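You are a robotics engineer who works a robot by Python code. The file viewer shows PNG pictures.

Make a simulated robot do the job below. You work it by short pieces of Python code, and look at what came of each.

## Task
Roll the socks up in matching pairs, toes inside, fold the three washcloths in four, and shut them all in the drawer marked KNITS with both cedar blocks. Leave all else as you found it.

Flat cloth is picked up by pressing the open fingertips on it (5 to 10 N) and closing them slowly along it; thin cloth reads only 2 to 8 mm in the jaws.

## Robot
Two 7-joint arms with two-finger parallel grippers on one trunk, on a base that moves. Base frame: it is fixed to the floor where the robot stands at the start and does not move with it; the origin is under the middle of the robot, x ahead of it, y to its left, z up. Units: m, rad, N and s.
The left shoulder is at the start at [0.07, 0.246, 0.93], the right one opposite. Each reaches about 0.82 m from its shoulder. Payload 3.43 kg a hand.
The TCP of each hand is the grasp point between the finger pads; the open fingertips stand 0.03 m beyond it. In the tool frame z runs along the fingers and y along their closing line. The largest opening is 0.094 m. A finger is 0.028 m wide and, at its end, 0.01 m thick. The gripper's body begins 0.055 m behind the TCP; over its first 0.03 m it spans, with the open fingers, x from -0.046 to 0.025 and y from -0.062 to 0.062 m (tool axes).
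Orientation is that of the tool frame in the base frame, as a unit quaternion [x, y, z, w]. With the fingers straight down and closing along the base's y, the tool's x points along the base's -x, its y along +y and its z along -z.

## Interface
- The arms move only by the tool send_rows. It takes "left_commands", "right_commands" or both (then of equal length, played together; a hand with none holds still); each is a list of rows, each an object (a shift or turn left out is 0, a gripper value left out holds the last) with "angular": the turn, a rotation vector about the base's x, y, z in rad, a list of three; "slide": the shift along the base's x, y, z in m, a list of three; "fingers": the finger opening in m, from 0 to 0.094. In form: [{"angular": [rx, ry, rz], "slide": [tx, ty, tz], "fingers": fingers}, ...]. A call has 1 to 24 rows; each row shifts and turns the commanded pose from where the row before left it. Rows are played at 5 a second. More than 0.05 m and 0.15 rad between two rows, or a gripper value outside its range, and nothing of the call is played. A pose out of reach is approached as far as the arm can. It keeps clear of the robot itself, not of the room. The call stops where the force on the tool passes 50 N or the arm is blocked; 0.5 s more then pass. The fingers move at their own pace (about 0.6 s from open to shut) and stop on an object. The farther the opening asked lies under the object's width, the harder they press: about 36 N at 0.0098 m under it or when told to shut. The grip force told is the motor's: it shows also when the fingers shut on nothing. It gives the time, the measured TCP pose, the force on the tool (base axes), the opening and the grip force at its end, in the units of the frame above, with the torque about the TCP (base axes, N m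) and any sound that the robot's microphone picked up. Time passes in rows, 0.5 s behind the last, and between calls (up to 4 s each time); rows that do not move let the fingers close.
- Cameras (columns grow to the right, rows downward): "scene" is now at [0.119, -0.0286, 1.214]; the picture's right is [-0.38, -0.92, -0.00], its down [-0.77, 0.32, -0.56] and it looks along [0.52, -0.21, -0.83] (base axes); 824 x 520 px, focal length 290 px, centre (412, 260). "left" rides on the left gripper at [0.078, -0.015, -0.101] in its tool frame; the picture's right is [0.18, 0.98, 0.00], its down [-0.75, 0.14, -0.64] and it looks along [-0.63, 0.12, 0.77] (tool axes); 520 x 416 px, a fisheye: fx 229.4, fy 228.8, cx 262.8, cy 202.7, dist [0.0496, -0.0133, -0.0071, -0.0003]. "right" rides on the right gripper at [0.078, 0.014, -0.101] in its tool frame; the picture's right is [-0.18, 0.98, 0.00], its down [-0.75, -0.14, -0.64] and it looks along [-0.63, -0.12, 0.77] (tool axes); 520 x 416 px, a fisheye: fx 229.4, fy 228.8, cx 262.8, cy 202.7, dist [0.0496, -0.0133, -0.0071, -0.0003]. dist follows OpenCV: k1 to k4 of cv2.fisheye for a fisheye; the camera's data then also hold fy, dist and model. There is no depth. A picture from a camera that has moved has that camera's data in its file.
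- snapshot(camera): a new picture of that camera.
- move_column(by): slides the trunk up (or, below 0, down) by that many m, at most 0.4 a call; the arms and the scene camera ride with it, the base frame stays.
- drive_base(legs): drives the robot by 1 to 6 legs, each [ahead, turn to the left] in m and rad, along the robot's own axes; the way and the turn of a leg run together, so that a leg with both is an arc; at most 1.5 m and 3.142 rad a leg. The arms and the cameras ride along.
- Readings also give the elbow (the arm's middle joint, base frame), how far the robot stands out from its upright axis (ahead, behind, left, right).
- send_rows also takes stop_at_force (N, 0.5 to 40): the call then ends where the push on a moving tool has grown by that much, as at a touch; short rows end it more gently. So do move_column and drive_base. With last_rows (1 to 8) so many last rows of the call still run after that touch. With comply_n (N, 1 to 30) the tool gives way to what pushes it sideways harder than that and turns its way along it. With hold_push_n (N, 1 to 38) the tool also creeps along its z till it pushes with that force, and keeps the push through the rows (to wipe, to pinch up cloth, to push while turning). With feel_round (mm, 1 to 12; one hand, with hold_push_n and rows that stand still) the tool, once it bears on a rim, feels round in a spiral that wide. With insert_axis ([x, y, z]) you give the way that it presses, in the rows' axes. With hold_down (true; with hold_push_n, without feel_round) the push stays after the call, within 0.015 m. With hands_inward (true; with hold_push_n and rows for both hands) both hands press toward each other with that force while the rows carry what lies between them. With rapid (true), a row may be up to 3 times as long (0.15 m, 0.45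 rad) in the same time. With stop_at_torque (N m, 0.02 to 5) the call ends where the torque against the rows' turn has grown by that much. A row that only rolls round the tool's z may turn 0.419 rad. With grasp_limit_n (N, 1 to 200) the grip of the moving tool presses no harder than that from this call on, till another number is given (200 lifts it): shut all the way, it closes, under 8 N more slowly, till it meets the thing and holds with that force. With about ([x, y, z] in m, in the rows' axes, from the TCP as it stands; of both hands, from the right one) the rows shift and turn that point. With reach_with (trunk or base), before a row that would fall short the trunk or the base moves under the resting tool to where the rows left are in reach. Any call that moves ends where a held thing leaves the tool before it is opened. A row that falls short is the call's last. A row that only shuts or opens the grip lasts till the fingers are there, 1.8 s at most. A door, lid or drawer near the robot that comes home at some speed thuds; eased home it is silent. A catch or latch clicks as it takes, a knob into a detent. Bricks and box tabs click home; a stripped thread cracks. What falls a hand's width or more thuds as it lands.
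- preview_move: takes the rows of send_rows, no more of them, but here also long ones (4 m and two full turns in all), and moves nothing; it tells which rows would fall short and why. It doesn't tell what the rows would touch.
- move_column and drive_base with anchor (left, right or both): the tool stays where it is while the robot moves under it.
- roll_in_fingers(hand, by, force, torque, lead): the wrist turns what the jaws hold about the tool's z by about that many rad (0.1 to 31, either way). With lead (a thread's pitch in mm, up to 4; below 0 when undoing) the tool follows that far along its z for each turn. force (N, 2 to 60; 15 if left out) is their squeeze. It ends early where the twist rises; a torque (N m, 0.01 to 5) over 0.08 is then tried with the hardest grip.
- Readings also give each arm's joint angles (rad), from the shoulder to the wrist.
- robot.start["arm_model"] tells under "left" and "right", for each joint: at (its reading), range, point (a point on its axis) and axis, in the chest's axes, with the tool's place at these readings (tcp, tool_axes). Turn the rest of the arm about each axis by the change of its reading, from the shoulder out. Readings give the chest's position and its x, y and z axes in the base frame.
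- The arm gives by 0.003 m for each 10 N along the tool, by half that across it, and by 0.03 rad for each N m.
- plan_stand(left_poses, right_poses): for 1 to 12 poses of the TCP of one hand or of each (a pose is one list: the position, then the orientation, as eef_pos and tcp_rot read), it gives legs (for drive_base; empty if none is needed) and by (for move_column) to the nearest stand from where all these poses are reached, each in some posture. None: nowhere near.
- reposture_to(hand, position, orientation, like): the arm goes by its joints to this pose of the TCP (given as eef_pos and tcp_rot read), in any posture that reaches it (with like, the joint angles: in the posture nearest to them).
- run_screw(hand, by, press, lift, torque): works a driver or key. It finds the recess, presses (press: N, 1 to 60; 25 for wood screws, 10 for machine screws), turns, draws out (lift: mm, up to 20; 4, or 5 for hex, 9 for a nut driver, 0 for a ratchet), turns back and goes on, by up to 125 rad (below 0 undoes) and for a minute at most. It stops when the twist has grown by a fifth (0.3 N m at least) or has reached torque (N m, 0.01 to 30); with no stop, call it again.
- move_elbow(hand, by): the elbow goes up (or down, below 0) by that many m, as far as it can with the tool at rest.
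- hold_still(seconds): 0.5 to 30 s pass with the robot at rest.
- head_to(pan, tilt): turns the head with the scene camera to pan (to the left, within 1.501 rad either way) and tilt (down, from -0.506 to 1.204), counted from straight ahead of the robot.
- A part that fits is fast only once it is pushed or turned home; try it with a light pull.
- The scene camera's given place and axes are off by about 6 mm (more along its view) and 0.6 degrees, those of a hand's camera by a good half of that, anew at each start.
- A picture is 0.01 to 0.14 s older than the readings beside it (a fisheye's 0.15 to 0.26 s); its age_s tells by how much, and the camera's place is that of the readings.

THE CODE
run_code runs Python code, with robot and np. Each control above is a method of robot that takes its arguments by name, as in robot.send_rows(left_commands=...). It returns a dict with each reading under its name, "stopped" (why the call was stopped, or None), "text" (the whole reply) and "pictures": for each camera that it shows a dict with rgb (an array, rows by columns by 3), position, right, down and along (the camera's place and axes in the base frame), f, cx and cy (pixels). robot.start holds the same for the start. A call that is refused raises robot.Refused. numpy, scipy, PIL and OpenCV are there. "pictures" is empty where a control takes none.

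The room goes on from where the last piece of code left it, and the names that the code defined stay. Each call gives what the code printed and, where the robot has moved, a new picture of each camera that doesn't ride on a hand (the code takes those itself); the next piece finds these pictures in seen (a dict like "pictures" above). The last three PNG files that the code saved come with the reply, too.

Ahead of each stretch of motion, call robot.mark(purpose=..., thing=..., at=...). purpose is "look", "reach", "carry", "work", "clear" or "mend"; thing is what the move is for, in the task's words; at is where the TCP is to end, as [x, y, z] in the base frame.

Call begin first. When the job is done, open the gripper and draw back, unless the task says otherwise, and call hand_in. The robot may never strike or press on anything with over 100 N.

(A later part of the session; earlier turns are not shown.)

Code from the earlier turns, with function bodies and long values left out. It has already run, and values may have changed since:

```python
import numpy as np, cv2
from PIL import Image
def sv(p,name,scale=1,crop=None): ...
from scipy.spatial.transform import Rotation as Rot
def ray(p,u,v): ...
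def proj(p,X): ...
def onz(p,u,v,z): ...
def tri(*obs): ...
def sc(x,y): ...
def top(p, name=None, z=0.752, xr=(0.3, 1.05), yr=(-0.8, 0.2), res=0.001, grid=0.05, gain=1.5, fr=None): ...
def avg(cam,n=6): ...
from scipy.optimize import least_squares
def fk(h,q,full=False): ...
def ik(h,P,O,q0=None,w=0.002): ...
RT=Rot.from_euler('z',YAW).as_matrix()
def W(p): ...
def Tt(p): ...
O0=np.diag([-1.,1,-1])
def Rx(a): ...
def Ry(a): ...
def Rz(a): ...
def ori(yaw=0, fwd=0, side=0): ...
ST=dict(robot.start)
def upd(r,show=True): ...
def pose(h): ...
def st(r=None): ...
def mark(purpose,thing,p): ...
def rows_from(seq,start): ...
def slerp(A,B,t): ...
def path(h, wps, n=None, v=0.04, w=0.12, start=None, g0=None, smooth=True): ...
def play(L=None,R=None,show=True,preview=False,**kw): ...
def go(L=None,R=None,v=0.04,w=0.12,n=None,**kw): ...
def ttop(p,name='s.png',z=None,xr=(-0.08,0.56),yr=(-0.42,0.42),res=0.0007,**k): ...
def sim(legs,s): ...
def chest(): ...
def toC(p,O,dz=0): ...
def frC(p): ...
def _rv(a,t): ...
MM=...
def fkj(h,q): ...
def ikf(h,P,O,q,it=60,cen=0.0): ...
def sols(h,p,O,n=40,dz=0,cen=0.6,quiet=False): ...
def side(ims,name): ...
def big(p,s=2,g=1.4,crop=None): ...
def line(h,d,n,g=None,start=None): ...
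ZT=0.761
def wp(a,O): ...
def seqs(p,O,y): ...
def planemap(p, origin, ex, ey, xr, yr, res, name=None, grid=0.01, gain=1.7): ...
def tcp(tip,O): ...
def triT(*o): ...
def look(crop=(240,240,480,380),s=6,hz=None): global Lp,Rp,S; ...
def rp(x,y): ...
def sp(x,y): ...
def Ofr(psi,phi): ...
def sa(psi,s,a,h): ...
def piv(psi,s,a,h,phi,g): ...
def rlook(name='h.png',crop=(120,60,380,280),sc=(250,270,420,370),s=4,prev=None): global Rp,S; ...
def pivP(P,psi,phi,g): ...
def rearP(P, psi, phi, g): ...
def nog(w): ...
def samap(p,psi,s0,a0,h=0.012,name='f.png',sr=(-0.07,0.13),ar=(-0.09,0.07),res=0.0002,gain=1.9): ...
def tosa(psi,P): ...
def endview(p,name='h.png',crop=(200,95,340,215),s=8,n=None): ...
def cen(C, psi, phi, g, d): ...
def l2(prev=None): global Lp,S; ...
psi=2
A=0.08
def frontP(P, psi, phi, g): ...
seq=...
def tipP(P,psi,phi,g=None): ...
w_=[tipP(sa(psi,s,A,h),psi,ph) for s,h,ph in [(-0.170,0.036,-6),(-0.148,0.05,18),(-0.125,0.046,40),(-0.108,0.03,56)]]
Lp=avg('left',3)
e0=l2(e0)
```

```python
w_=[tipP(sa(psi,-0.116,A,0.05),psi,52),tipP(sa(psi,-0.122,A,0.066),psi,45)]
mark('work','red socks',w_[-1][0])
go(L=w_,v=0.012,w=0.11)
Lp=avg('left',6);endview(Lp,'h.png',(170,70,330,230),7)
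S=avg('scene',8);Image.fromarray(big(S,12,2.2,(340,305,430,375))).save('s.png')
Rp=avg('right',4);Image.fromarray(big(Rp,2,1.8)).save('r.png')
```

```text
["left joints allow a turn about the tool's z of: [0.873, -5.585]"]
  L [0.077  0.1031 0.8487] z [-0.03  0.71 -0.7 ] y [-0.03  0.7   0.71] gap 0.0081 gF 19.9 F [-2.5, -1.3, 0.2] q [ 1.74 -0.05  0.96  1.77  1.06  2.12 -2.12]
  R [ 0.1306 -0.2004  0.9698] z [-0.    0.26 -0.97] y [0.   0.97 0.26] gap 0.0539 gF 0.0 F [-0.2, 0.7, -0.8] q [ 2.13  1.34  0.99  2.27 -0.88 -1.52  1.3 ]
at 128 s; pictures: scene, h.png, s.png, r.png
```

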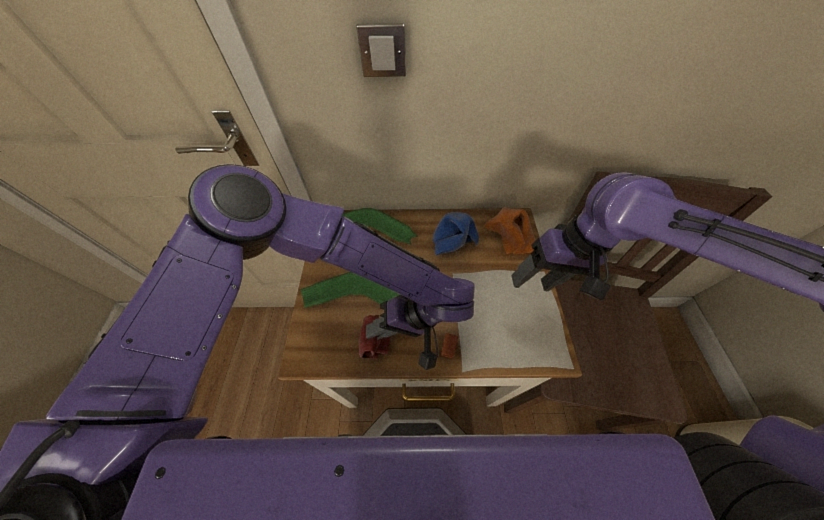

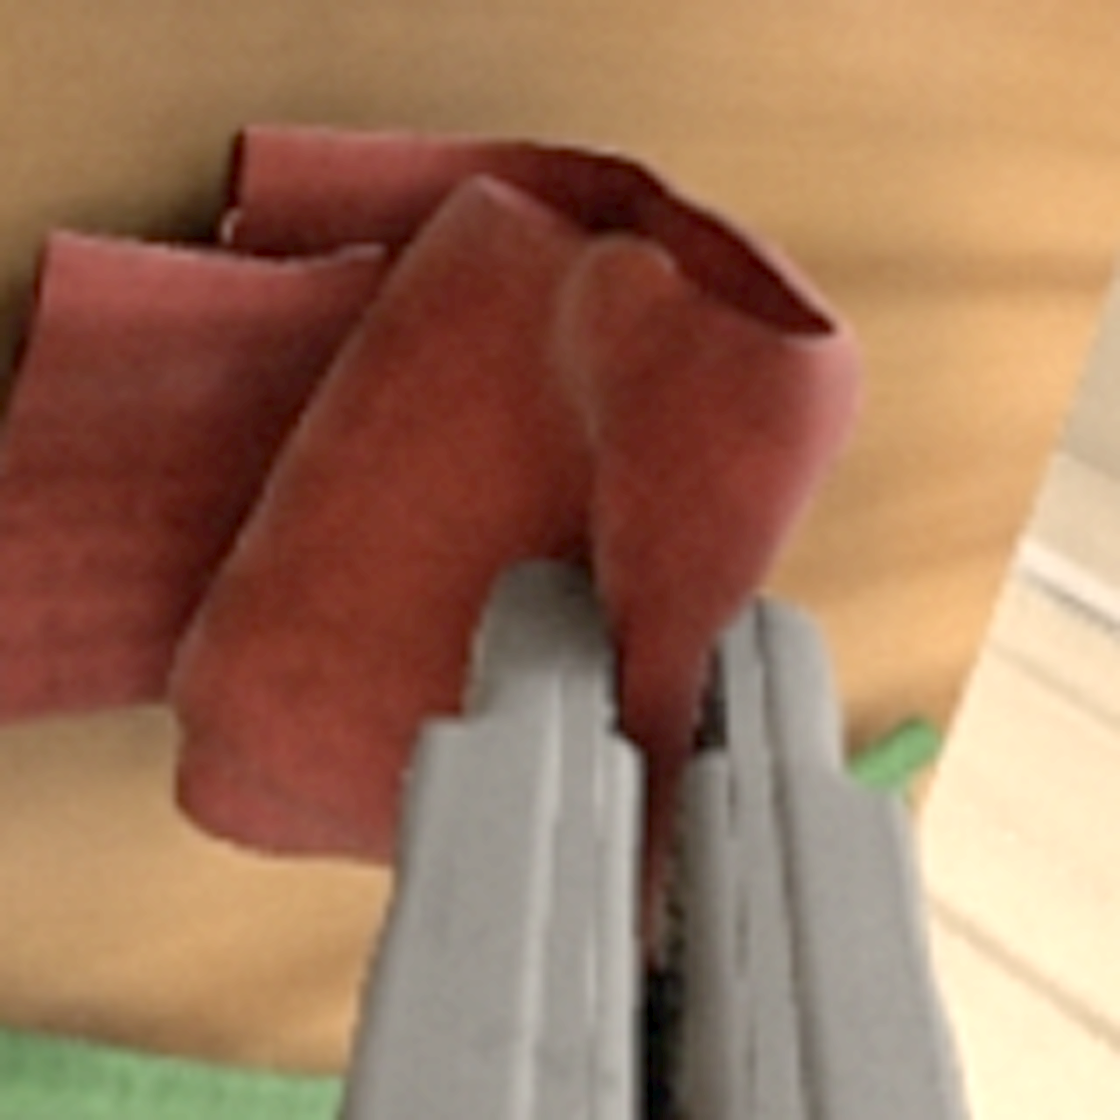

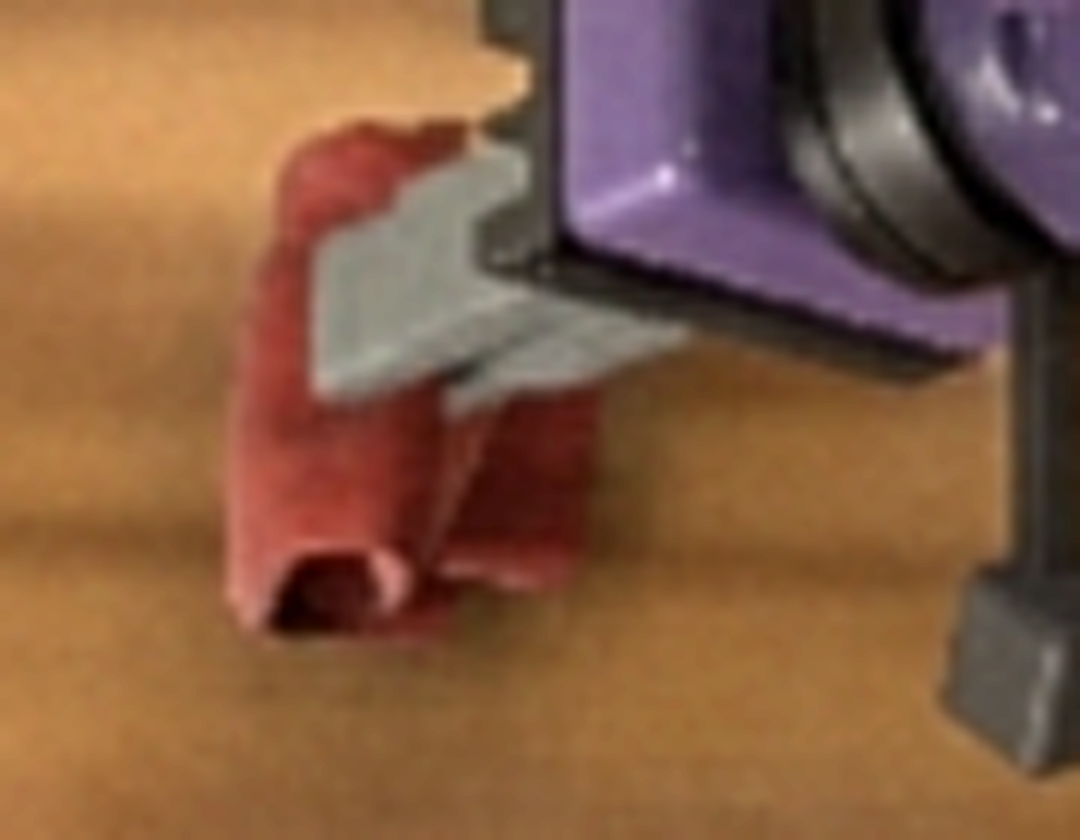

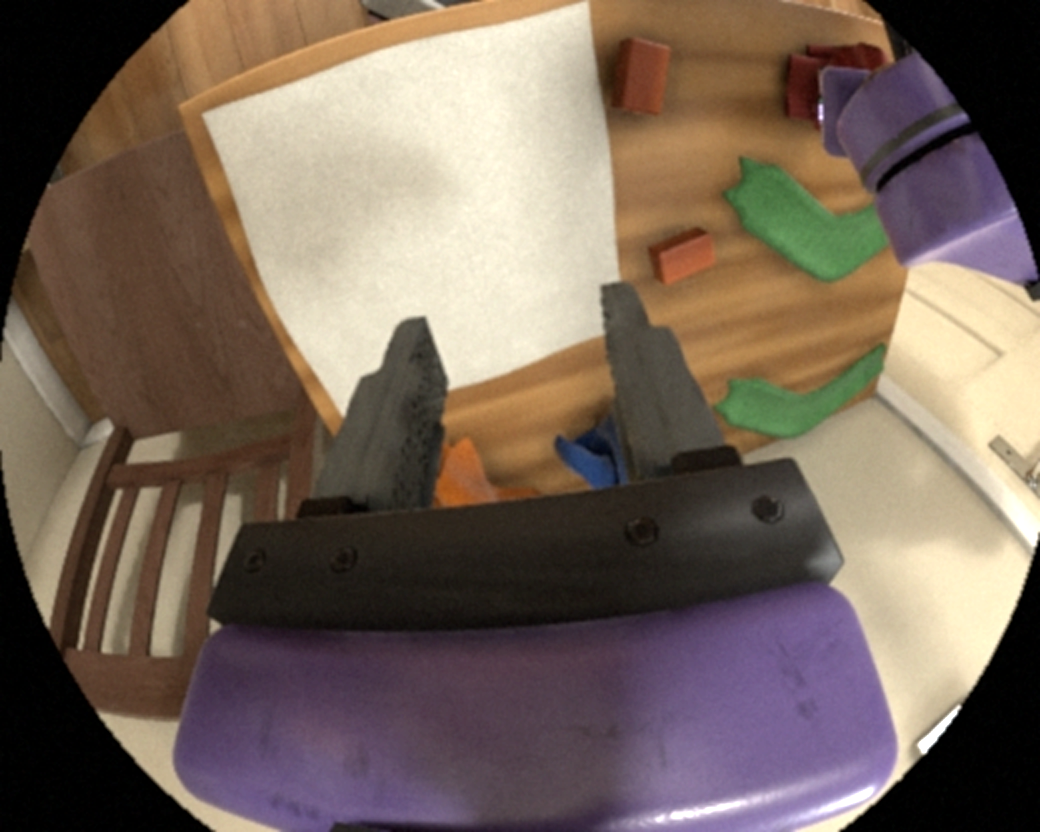

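```python
A2=0.085
w_=[tipP(sa(psi,s,A2,h),psi,ph) for s,h,ph in [(-0.20,0.066,52),(-0.278,0.064,58),(-0.276,0.052,58),(-0.262,0.046,58),(-0.248,0.036,58),(-0.24,0.025,58)]]
mark('carry','red socks',w_[-1][0])
go(L=w_[:2],v=0.03,w=0.11,show=False)
go(L=w_[2:],v=0.008,w=0.11)
Lp=avg('left',6);endview(Lp,'h.png',(170,50,350,230),6)
S=avg('scene',8);Image.fromarray(big(S,12,2.2,(285,305,385,375))).save('s.png')
```

```text
["left joints allow a turn about the tool's z of: [0.873, -5.585]"]
  L [0.0764 0.2176 0.8023] z [-0.03  0.85 -0.53] y [-0.02  0.53  0.85] gap 0.0081 gF 19.3 F [-2.2, -1.4, 1.6] q [ 1.69  0.03  0.69  1.84  0.97  2.09 -2.1 ]
  R [ 0.1306 -0.2003  0.9698] z [-0.    0.26 -0.97] y [0.   0.97 0.26] gap 0.0539 gF 0.1 F [-0.2, 0.4, -0.6] q [ 2.14  1.34  0.99  2.27 -0.88 -1.52  1.3 ]
at 133 s; pictures: scene, h.png, s.png
```

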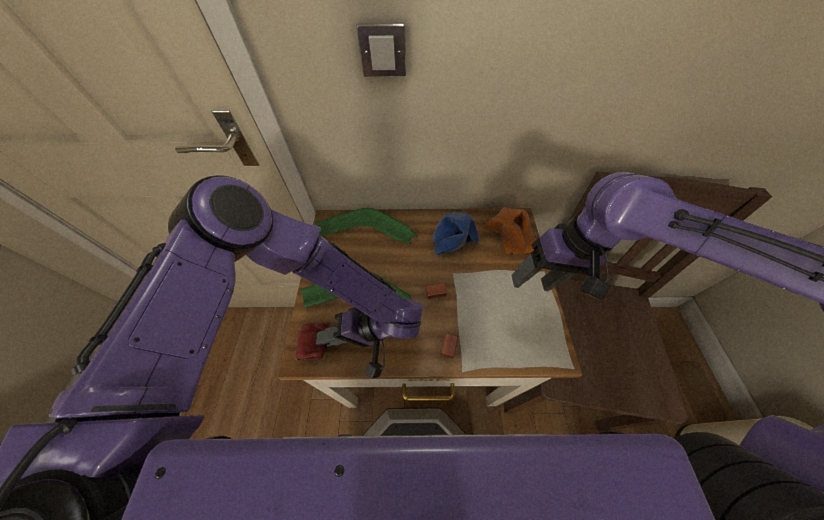

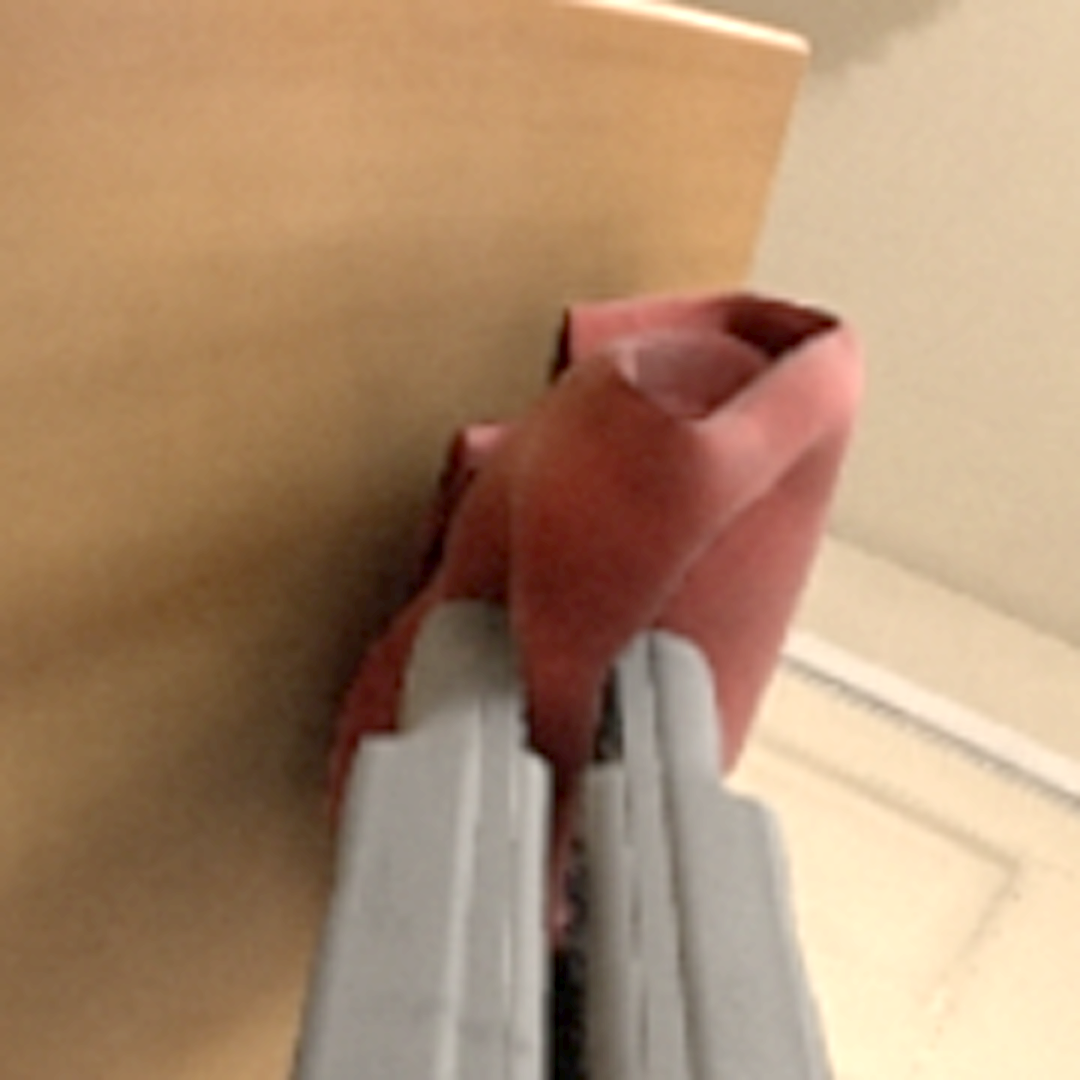

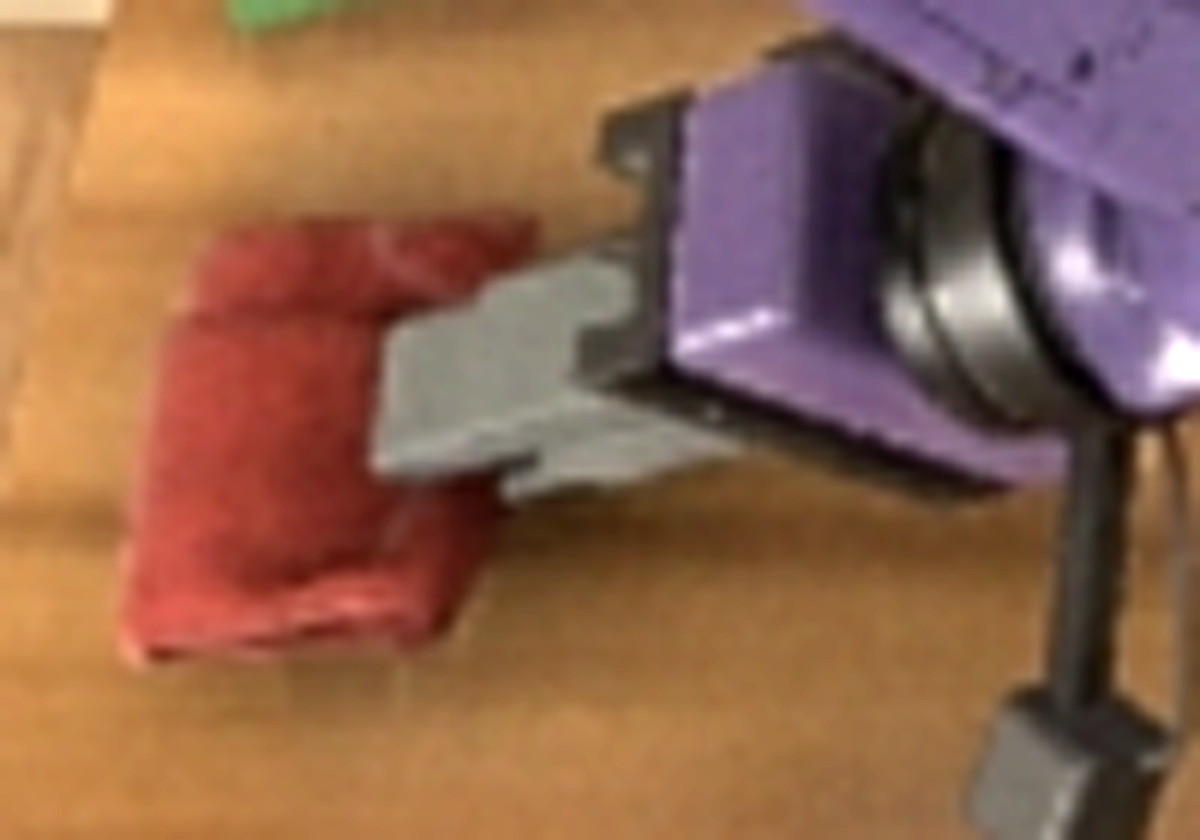

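```python
p,O=pose('left')
y=O[:,1];z=O[:,2]
seq=[(p+y*0.003,O,0.015),(p+y*0.007,O,0.024),(p+y*0.007+[0,-0.008,0.001],O,0.024),(p+y*0.007+[0,-0.018,0.003],O,0.024),(p+y*0.007+[0,-0.03,0.008],O,0.024),(p+y*0.007+[0,-0.04,0.02],O,0.028)]
mark('clear','red socks',[0.16,0.2,0.9])
play(L=seq,show=False)
Lp=avg('left',5);e0=endview(Lp,None,(190,50,390,230),4.5)
go(L=[([0.15,0.215,0.875],ori(12,0,10),0.05)])
Lp=avg('left',5);side([e0,endview(Lp,None,(170,0,370,180),4.5)],'h.png')
S=avg('scene',8);Image.fromarray(big(S,12,2.2,(285,305,385,375))).save('s.png')
```

```text
["left joints allow a turn about the tool's z of: [0.873, -6.109]"]
  L [0.15   0.2155 0.8752] z [-0.03  0.17 -0.99] y [-0.21  0.96  0.17] gap 0.0502 gF 0.1 F [-1.0, 0.0, 0.5] q [ 1.82  0.8   1.04  2.1   1.04  1.62 -2.15]
  R [ 0.1306 -0.2002  0.9698] z [-0.    0.26 -0.97] y [0.   0.97 0.26] gap 0.0539 gF 0.0 F [-0.4, 1.2, -0.3] q [ 2.14  1.34  0.99  2.27 -0.87 -1.52  1.3 ]
at 137 s; pictures: scene, h.png, s.png
```

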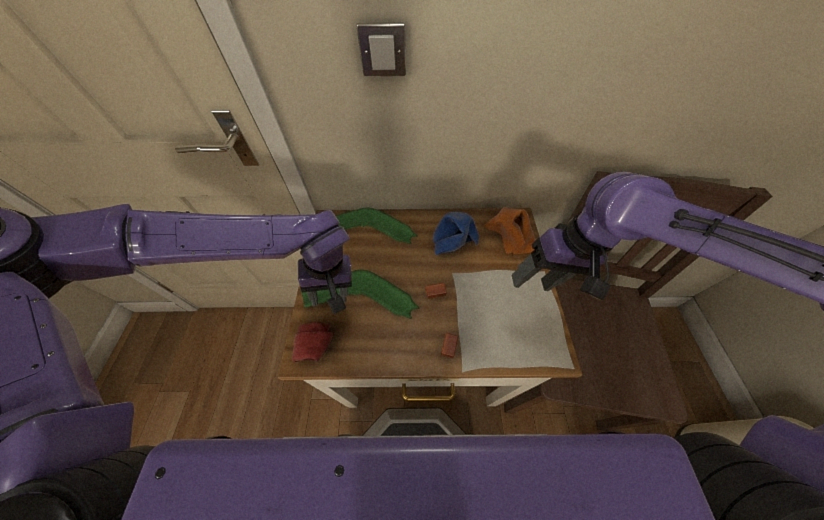

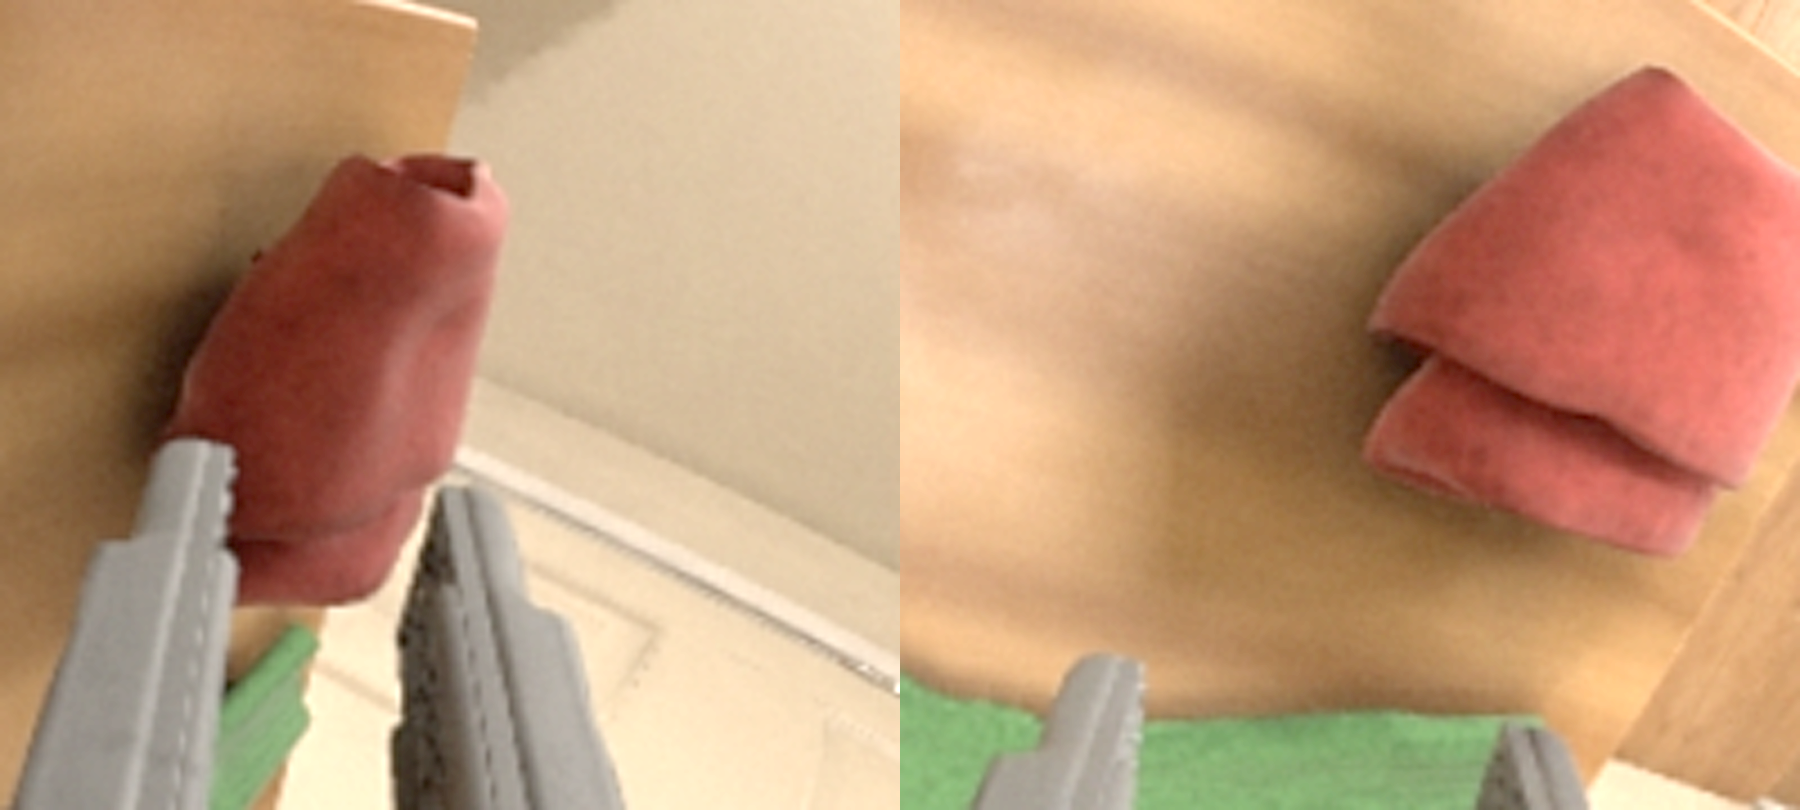

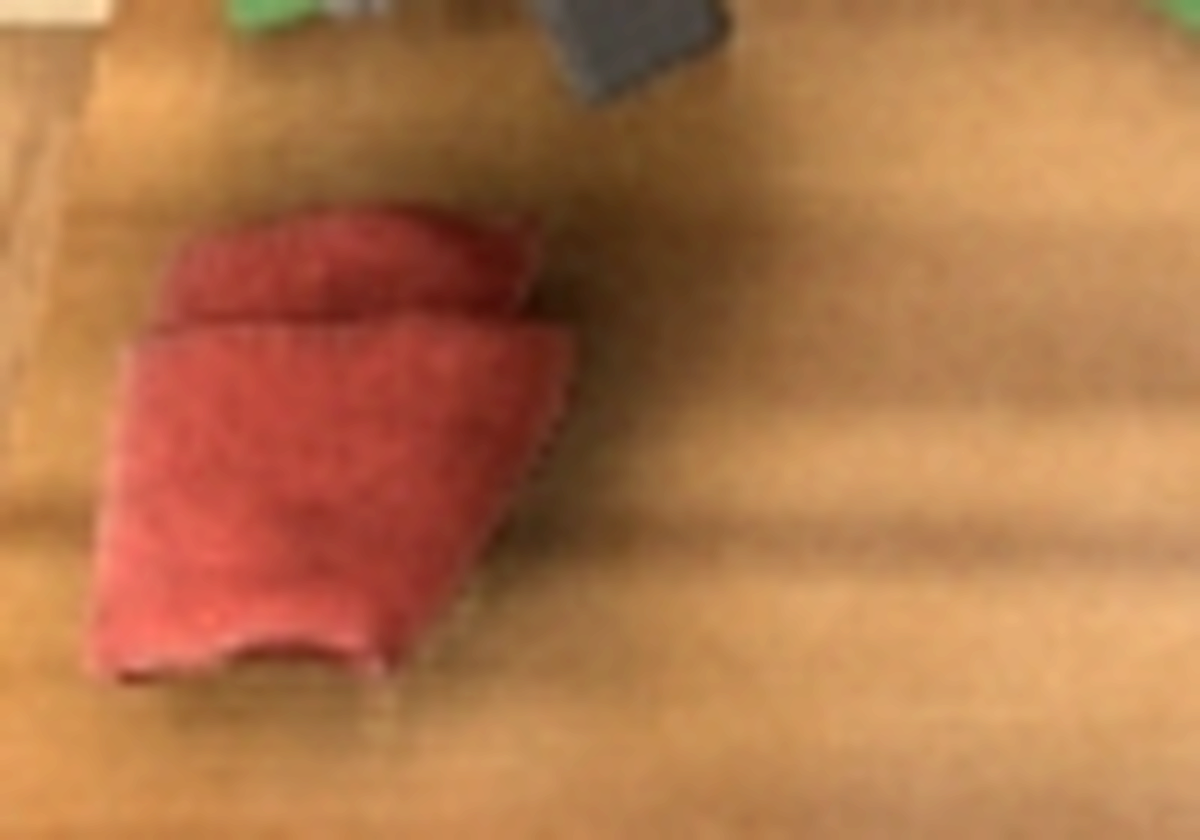

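```python
def straight(h,p,pitch,dz=0,q0=None):
    P=toC(p,O0,dz)[0];m=MM[h]
    def f(x):
        Pp,O,J,ps=fkj(h,np.r_[x,0,0,0]); return np.r_[Pp-P,0.3*(O[2,2]+np.sin(np.radians(pitch)))]
    r=least_squares(f,q0 if q0 is not None else [1.2,0.9,1.3,1.9],bounds=(m['lo'][:4]+0.02,m['hi'][:4]-0.02))
    return r.x,np.linalg.norm(r.fun)
def fkT(h,q,dz=0):
    P,O,J,ps=fkj(h,q);c,Rc=chest();return frC(P)+[0,0,dz],RT.T@Rc@O,np.array([frC(x) for x in ps])+[0,0,dz]
print(Tt(ST['chest position']))
for dz in (0,-0.12):
  for p in ([0.24,0.08,0.96],[0.3,0.05,0.96],[0.2,0.12,0.96]):
    for pitch in (0,15,30):
        x,e=straight('right',p,pitch,dz)
        P,O,ps=fkT('right',np.r_[x,0,0,0],dz)
        # roll angles where closing line is level
        ss=np.linspace(-5.85,5.85,1171); yz=np.array([(Rot.from_rotvec(O[:,2]*s).as_matrix()@O)[2,1] for s in ss]); zc=ss[:-1][np.diff(np.sign(yz))!=0]
        cam=[round((Rot.from_rotvec(O[:,2]*s).as_matrix()@O)[2,0],1) for s in zc]
        print(dz,p,pitch,round(e,3),x.round(2),'d',O[:,2].round(2),'elbow',ps[3].round(2),'level at',zc.round(2),cam)
x=np.r_[x,0,0,0]
for j in (4,6):
    q=x.copy();q[j]+=0.3;print(j,Rot.from_matrix(fkT('right',x)[1].T@fkT('right',q)[1]).as_rotvec().round(3))
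```

```text
[-0.25601238  0.0344311   1.1489    ]
0 [0.24, 0.08, 0.96] 0 0.0 [0.73 0.7  1.94 1.92] d [ 0.45  0.89 -0.  ] elbow [-0.02 -0.38  0.98] level at [-5.37 -2.23  0.91  4.06] [np.float64(1.0), np.float64(-1.0), np.float64(1.0), np.float64(-1.0)]
0 [0.24, 0.08, 0.96] 15 0.0 [1.4  0.74 1.36 1.92] d [ 0.33  0.91 -0.26] elbow [ 0.04 -0.39  1.1 ] level at [-4.96 -1.82  1.33  4.47] [np.float64(1.0), np.float64(-1.0), np.float64(1.0), np.float64(-1.0)]
0 [0.24, 0.08, 0.96] 30 0.0 [1.91 0.54 0.93 1.92] d [ 0.28  0.82 -0.5 ] elbow [ 0.06 -0.34  1.22] level at [-4.58 -1.44  1.71  4.85] [np.float64(0.9), np.float64(-0.9), np.float64(0.9), np.float64(-0.9)]
0 [0.3, 0.05, 0.96] 0 0.0 [0.74 0.67 2.01 1.79] d [ 0.56  0.83 -0.  ] elbow [-0.01 -0.37  0.98] level at [-5.35 -2.21  0.93  4.07] [np.float64(1.0), np.float64(-1.0), np.float64(1.0), np.float64(-1.0)]
0 [0.3, 0.05, 0.96] 15 0.0 [1.39 0.74 1.39 1.79] d [ 0.44  0.86 -0.26] elbow [ 0.04 -0.39  1.1 ] level at [-4.92 -1.78  1.36  4.5 ] [np.float64(1.0), np.float64(-1.0), np.float64(1.0), np.float64(-1.0)]
0 [0.3, 0.05, 0.96] 30 0.0 [1.91 0.55 0.91 1.79] d [ 0.4   0.77 -0.5 ] elbow [ 0.06 -0.34  1.22] level at [-4.51 -1.37  1.77  4.91] [np.float64(0.9), np.float64(-0.9), np.float64(0.9), np.float64(-0.9)]
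0 [0.2, 0.12, 0.96] 0 0.0 [0.78 0.64 1.84 1.94] d [0.35 0.94 0.  ] elbow [-0.01 -0.36  0.98] level at [-5.37 -2.23  0.91  4.05] [np.float64(1.0), np.float64(-1.0), np.float64(1.0), np.float64(-1.0)]
0 [0.2, 0.12, 0.96] 15 0.0 [1.41 0.65 1.33 1.94] d [ 0.22  0.94 -0.26] elbow [ 0.06 -0.36  1.1 ] level at [-4.97 -1.82  1.32  4.46] [np.float64(1.0), np.float64(-1.0), np.float64(1.0), np.float64(-1.0)]
0 [0.2, 0.12, 0.96] 30 0.0 [1.89 0.46 0.96 1.94] d [ 0.18  0.85 -0.5 ] elbow [ 0.07 -0.32  1.22] level at [-4.59 -1.45  1.69  4.83] [np.float64(0.9), np.float64(-0.9), np.float64(0.9), np.float64(-0.9)]
-0.12 [0.24, 0.08, 0.96] 0 0.0 [1.27 0.8  1.69 2.02] d [0.36 0.93 0.  ] elbow [ 0.03 -0.4   0.97] level at [-4.95 -1.81  1.34  4.48] [np.float64(1.0), np.float64(-1.0), np.float64(1.0), np.float64(-1.0)]
-0.12 [0.24, 0.08, 0.96] 15 0.0 [1.89 0.74 1.17 2.02] d [ 0.33  0.91 -0.26] elbow [ 0.04 -0.39  1.09] level at [-4.58 -1.44  1.71  4.85] [np.float64(1.0), np.float64(-1.0), np.float64(1.0), np.float64(-1.0)]
-0.12 [0.24, 0.08, 0.96] 30 0.0 [2.38 0.47 0.81 2.02] d [ 0.38  0.78 -0.5 ] elbow [ 0.01 -0.32  1.21] level at [-4.14 -1.    2.14  5.28] [np.float64(0.9), np.float64(-0.9), np.float64(0.9), np.float64(-0.9)]
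-0.12 [0.3, 0.05, 0.96] 0 0.0 [1.27 0.8  1.72 1.89] d [ 0.47  0.88 -0.  ] elbow [ 0.03 -0.4   0.97] level at [-4.94 -1.8   1.34  4.49] [np.float64(1.0), np.float64(-1.0), np.float64(1.0), np.float64(-1.0)]
-0.12 [0.3, 0.05, 0.96] 15 0.0 [1.89 0.73 1.15 1.89] d [ 0.45  0.86 -0.26] elbow [ 0.04 -0.39  1.09] level at [-4.55 -1.41  1.73  4.87] [np.float64(1.0), np.float64(-1.0), np.float64(1.0), np.float64(-1.0)]
-0.12 [0.3, 0.05, 0.96] 30 0.0 [2.37 0.44 0.74 1.89] d [ 0.49  0.71 -0.5 ] elbow [ 0.02 -0.32  1.21] level at [-4.08 -0.94  2.2   5.34] [np.float64(0.9), np.float64(-0.9), np.float64(0.9), np.float64(-0.9)]
-0.12 [0.2, 0.12, 0.96] 0 0.0 [1.3  0.72 1.65 2.05] d [0.25 0.97 0.  ] elbow [ 0.04 -0.38  0.97] level at [-4.95 -1.81  1.33  4.48] [np.float64(1.0), np.float64(-1.0), np.float64(1.0), np.float64(-1.0)]
-0.12 [0.2, 0.12, 0.96] 15 0.0 [1.87 0.65 1.21 2.05] d [ 0.23  0.94 -0.26] elbow [ 0.05 -0.37  1.09] level at [-4.58 -1.44  1.7   4.84] [np.float64(1.0), np.float64(-1.0), np.float64(1.0), np.float64(-1.0)]
-0.12 [0.2, 0.12, 0.96] 30 0.0 [2.35 0.41 0.89 2.05] d [ 0.29  0.82 -0.5 ] elbow [ 0.02 -0.31  1.21] level at [-4.15 -1.01  2.13  5.27] [np.float64(0.9), np.float64(-0.9), np.float64(0.9), np.float64(-0.9)]
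4 [0.  0.  0.3]
6 [ 0.  -0.   0.3]
at 137 s; pictures: none, as the robot has not moved
```

```python
# fingertip-centre targets from the first map (rear green = rear red + 0.1125 in u)
gL=np.array([0.298+0.1125+0.002,0.315,0])+0.043*np.array([0.29,-0.957,0]); gR=np.array([0.257+0.1125+0.003,0.028,0])+0.051*np.array([0.52,0.854,0])
print(gL,gR)
for dz in (-0.12,-0.17):
  for h,g,yaw in (('left',gL,16),('right',gR,-30)):
    for f in (0,8,14,20,26):
        O=ori(yaw,f);p=tcp(g+[0,0,ZT+0.003],O);P,OO=toC(p,O,dz)
        q,e,pp=ikf(h,P,OO,ST[h+'_joint angles'] if h=='left' else [1.87,0.03,1.07,1.23,-0.68,-1.47,1.99],80,0.6);print(dz,h,f,round(e,4),q.round(2))
```

```text
[0.42497  0.273849 0.      ] [0.39902  0.071554 0.      ]
-0.12 left 0 0.0188 [ 1.66  0.29  1.05  0.63  1.55  1.63 -3.  ]
-0.12 left 8 0.0 [ 1.75  0.42  1.01  0.94  1.5   1.4  -2.81]
-0.12 left 14 0.0 [ 1.8   0.47  0.97  1.11  1.45  1.26 -2.63]
-0.12 left 20 0.0 [ 1.84  0.52  0.94  1.25  1.34  1.16 -2.45]
-0.12 left 26 0.0 [ 1.86  0.56  0.93  1.36  1.19  1.09 -2.28]
-0.12 right 0 0.0336 [ 1.59 -0.22  1.17  0.43 -0.66 -1.69  1.68]
-0.12 right 8 0.0361 [ 1.51 -0.34  1.41  0.29 -1.06 -1.69  1.68]
-0.12 right 14 0.0 [ 1.51 -0.33  1.43  0.36 -1.21 -1.66  1.75]
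-0.12 right 20 0.0 [ 1.51 -0.24  1.42  0.59 -1.34 -1.65  1.9 ]
-0.12 right 26 0.0 [ 1.51 -0.2   1.41  0.71 -1.46 -1.66  2.01]
-0.17 left 0 0.0274 [ 1.76  0.29  1.02  0.65  1.55  1.72 -3.  ]
-0.17 left 8 0.0 [ 1.84  0.42  1.    0.96  1.51  1.49 -2.85]
-0.17 left 14 0.0 [ 1.9   0.48  0.97  1.13  1.46  1.36 -2.68]
-0.17 left 20 0.0 [ 1.94  0.53  0.94  1.27  1.37  1.25 -2.52]
-0.17 left 26 0.0 [ 1.96  0.57  0.93  1.38  1.24  1.17 -2.35]
-0.17 right 0 0.0324 [ 1.69 -0.23  1.1   0.43 -0.5  -1.77  1.7 ]
-0.17 right 8 0.0063 [ 1.59 -0.4   1.4   0.12 -0.95 -1.8   1.63]
-0.17 right 14 0.0 [ 1.61 -0.3   1.43  0.43 -1.1  -1.76  1.8 ]
-0.17 right 20 0.0 [ 1.62 -0.22  1.41  0.63 -1.22 -1.73  1.93]
-0.17 right 26 0.0 [ 1.62 -0.19  1.39  0.75 -1.33 -1.73  2.03]
at 137 s; pictures: none, as the robot has not moved
```

```python
OL=ori(16,12);OR=ori(-30,18)
mark('reach','green sock',tcp(gR+[0,0,ZT+0.025],OR))
upd(robot.move_column(by=-0.12,anchor='both'))
Lw=[(tcp(gL+[-0.04,0,ZT+0.06],OL),OL,0.048),(tcp(gL+[0,0,ZT+0.022],OL),OL,0.048)]
Rw=[([0.27,0.02,0.90],slerp(ori(),OR,0.8),0.05),(tcp(gR+[0,0,ZT+0.022],OR),OR,0.048)]
r=go(L=Lw,R=Rw,preview=True)
if 'every row' in r['text']:
    go(L=Lw,R=Rw)
    Lp=avg('left',3);Rp=avg('right',3)
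    def toolmap(P,h,z=0.766,xr=(-0.08,0.08),yr=(-0.06,0.06),res=0.0002):
        p,O=pose(h);t=p+0.03*O[:,2];ey=O[:,1]*[1,1,0];ey/=np.linalg.norm(ey);ex=np.cross(ey,[0,0,1])
        return planemap(P,[t[0],t[1],z],ey,ex,xr,yr,res)
    side([toolmap(Lp,'left'),toolmap(Rp,'right')],'h.png')
```

```text
L [0.1499 0.2148 0.8759] z [-0.03  0.17 -0.99] y [-0.21  0.96  0.17] gap 0.0502 gF 0.0 F [-0.7, 0.1, 0.9] q [ 2.08  0.84  1.15  2.13  1.2   1.87 -2.33]
  R [ 0.131  -0.2005  0.9708] z [-0.    0.26 -0.97] y [0.   0.97 0.26] gap 0.0539 gF 0.0 F [0.4, 0.4, 0.1] q [ 2.38  1.28  1.11  2.18 -0.46 -1.83  1.45]
every row is in reach
["left joints allow a turn about the tool's z of: [0.175, -5.934]", "right joints allow a turn about the tool's z of: [1.222, -4.887]"]
  L [0.4192 0.2723 0.8116] z [ 0.2   0.06 -0.98] y [-0.27  0.96  0.  ] gap 0.047 gF 0.0 F [-1.6, 0.2, -0.1] q [ 1.71  0.5   1.19  1.06  1.26  1.46 -2.74]
  R [0.3906 0.077  0.8104] z [ 0.27 -0.16 -0.95] y [ 0.5   0.87 -0.  ] gap 0.0481 gF 0.1 F [-0.7, 0.0, 1.0] q [ 1.69 -0.3   0.99  0.55 -0.85 -1.53  1.81]
at 142 s; pictures: scene, h.png
```

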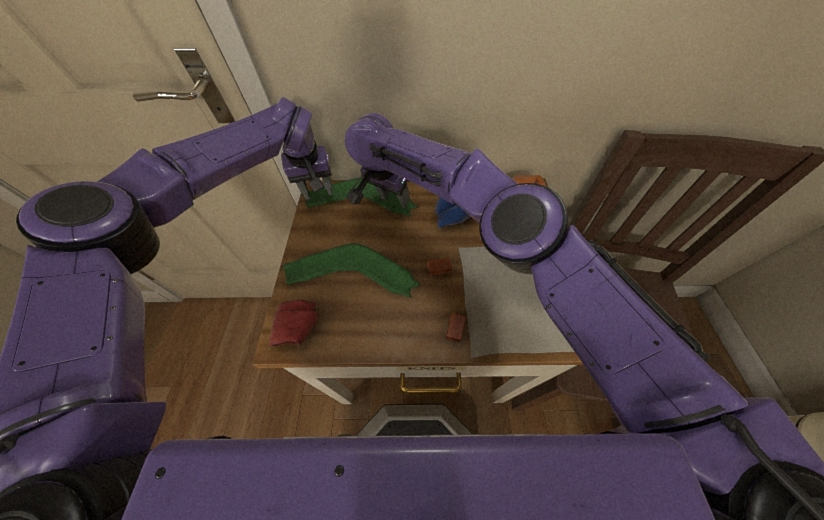

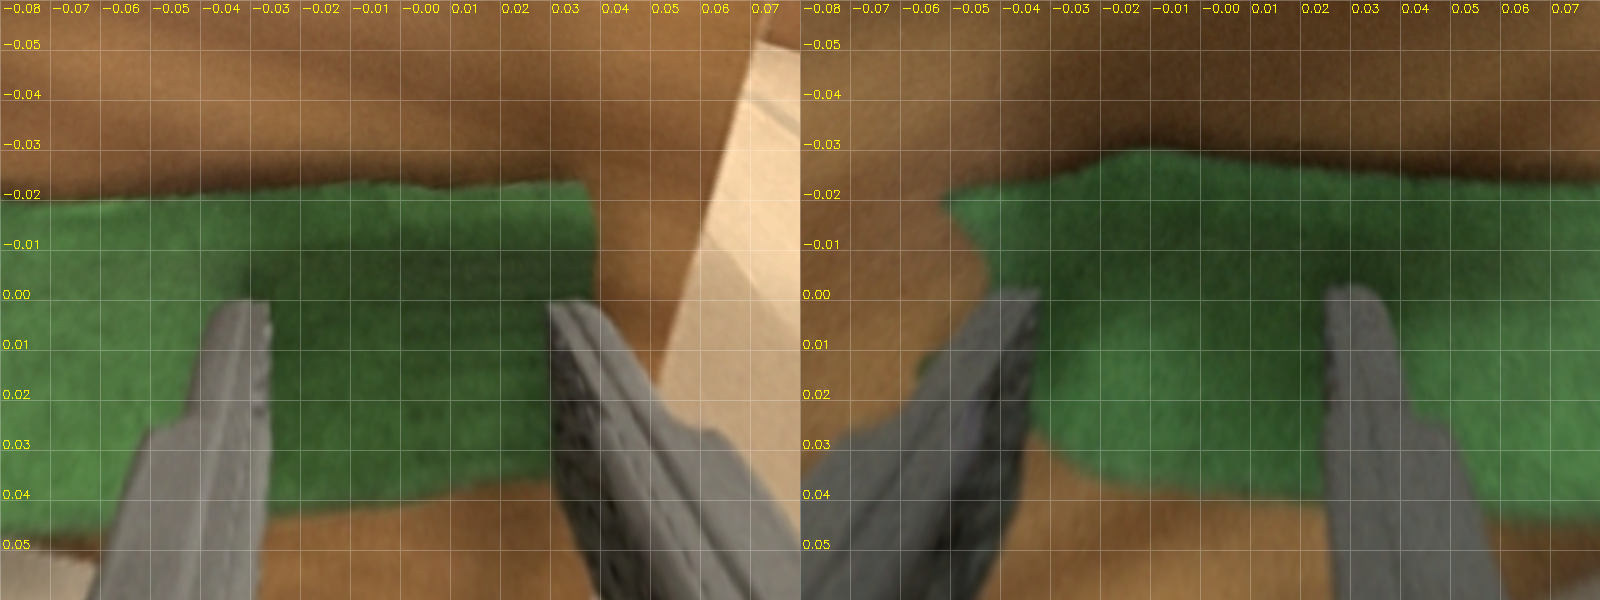

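```python
yl=OL[:,1];yr=OR[:,1];exl=np.cross(yl,[0,0,1]);exr=np.cross(yr,[0,0,1])
tl=gL+exl*0.008-yl*0.003;tr=gR+exr*0.008
mark('reach','green sock',tcp(tr+[0,0,ZT+0.005],OR))
go(L=[(tcp(tl+[0,0,ZT+0.0045],OL),OL,None)],R=[(tcp(tr+[0,0,ZT+0.0055],OR),OR,None)],v=0.008,show=False)
play(L=line('left',[0,0,0],3),R=line('right',[0,0,0],3),hold_push_n=7)
mark('work','green sock',pose('right')[0]+yr*0.02)
play(L=line('left',-yl*0.021,9,(0.047,0.0)),R=line('right',yr*0.021,9,(0.047,0.0)),hold_push_n=7)
gl0=pose('left')[0];gr0=pose('right')[0]
mark('carry','green sock',gr0+[-0.02,0,0.06])
go(L=[(gl0+[-0.02,0,0.06],OL,None)],R=[(gr0+[-0.02,0,0.06],OR,None)],v=0.02)
Lp=avg('left',2);Rp=avg('right',2);side([big(Lp,1.6),big(Rp,1.6)],'h.png')
```

```text
["left joints allow a turn about the tool's z of: [0.175, -5.934]", "right joints allow a turn about the tool's z of: [1.222, -4.712]"]
  L [0.4277 0.2717 0.7943] z [ 0.2   0.06 -0.98] y [-0.28  0.96  0.  ] gap 0.047 gF 0.0 F [-2.5, 1.0, 5.9] q [ 1.67  0.46  1.2   0.98  1.27  1.43 -2.75]
  R [0.3987 0.0714 0.7945] z [ 0.27 -0.16 -0.95] y [0.5  0.87 0.  ] gap 0.0481 gF 0.1 F [-0.7, 1.7, 3.5] q [ 1.62 -0.34  0.97  0.44 -0.86 -1.51  1.74]
['right hand out of reach, approached as far as the arm can: row 3 (row 3: joint 2 at its end (1 is at the shoulder); short by 0.002 m and 0.0 rad)', "left joints allow a turn about the tool's z of: [0.175, -5.934]", "right joints allow a turn about the tool's z of: [1.222, -3.316]"]
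  L [0.4293 0.2654 0.7943] z [ 0.2   0.06 -0.98] y [-0.28  0.96  0.  ] gap 0.0313 gF 0.1 F [-1.7, 1.6, 6.2] q [ 1.66  0.44  1.2   0.96  1.27  1.43 -2.74]
  R [0.4011 0.0755 0.7944] z [ 0.28 -0.15 -0.95] y [0.5  0.86 0.  ] gap 0.029 gF 0.5 F [-1.0, 0.2, 5.7] q [ 1.57 -0.4   0.97  0.3  -0.85 -1.53  1.7 ]
["left joints allow a turn about the tool's z of: [0.175, -5.934]", "right joints allow a turn about the tool's z of: [1.222, -4.887]"]
  L [0.4098 0.2652 0.8505] z [ 0.2   0.06 -0.98] y [-0.28  0.96  0.  ] gap 0.0313 gF 0.1 F [-0.9, 0.9, -0.3] q [ 1.8   0.53  1.18  1.14  1.26  1.52 -2.72]
  R [0.3825 0.0753 0.8513] z [ 0.27 -0.15 -0.95] y [ 0.5   0.87 -0.  ] gap 0.0322 gF 0.2 F [-0.1, 0.9, 0.0] q [ 1.77 -0.22  1.11  0.69 -0.88 -1.62  1.89]
at 147 s; pictures: scene, h.png
```

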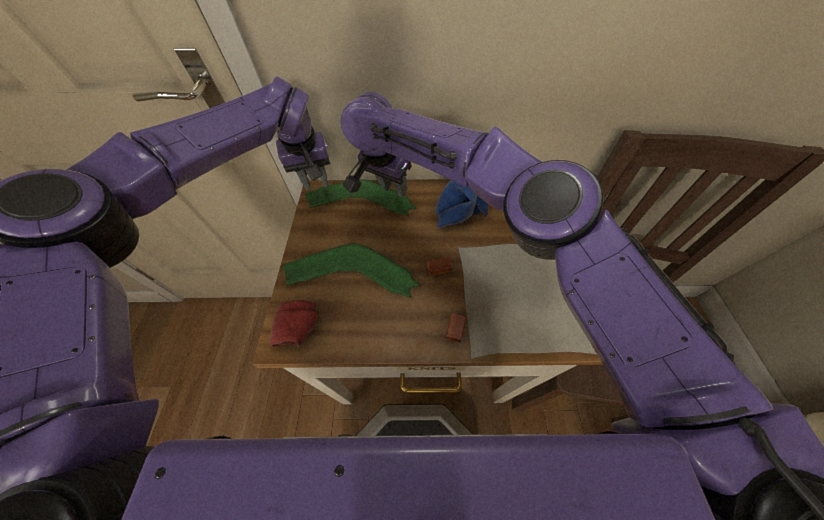

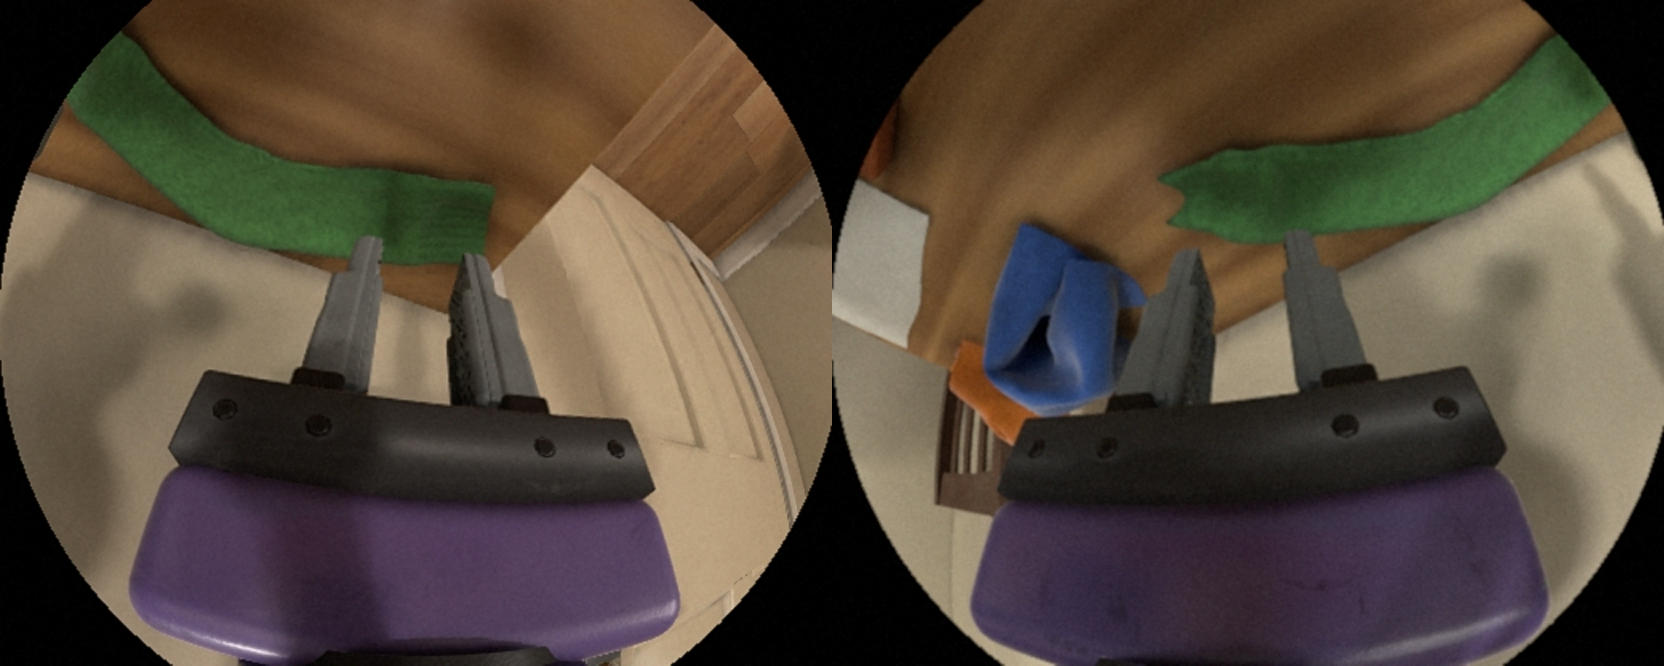

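```python
_play=play
def play(L=None,R=None,**kw):
    r=_play(L=L,R=R,**kw)
    if not kw.get('preview') and ('out of reach' in r['text'] or (r.get('stopped') and 'stop_at_force' not in kw)):
        if kw.get('show') is False: st(r)
        raise RuntimeError('move fell short')
    return r
OR=ori(-30,28)
Lp=avg('left',4);Rp=avg('right',4)
a=planemap(Lp,[tl[0],tl[1],0.766],yl,exl,(-0.08,0.08),(-0.06,0.06),0.0002);b=planemap(Rp,[tr[0],tr[1],0.766],yr,exr,(-0.08,0.08),(-0.06,0.06),0.0002);side([a,b],'h.png')
w_=[(tcp(tr+[0,0,ZT+0.006],OR),OR,None),(tcp(tr+yr*0.024+[0,0,ZT+0.004],OR),OR,None)]
go(R=w_,v=0.01,preview=True)
P,OO=toC(w_[1][0],OR);print(ikf('right',P,OO,ST['right_joint angles'],80,0.0)[:2])
```

```text
right hand would fall short: row 10 (row 10: joint 2 at its end (1 is at the shoulder); short by 0.004 m and 0.0 rad; the last pose is in reach with the trunk moved by -0.05 m; with reach_with the robot looks for a place from which the rows are in reach)
(array([ 1.50924143, -0.40143   ,  1.1583572 ,  0.28662212, -1.25455307,
       -1.51965682,  1.8024269 ]), np.float64(0.04056285441842617))
at 147 s; pictures: scene, h.png
```

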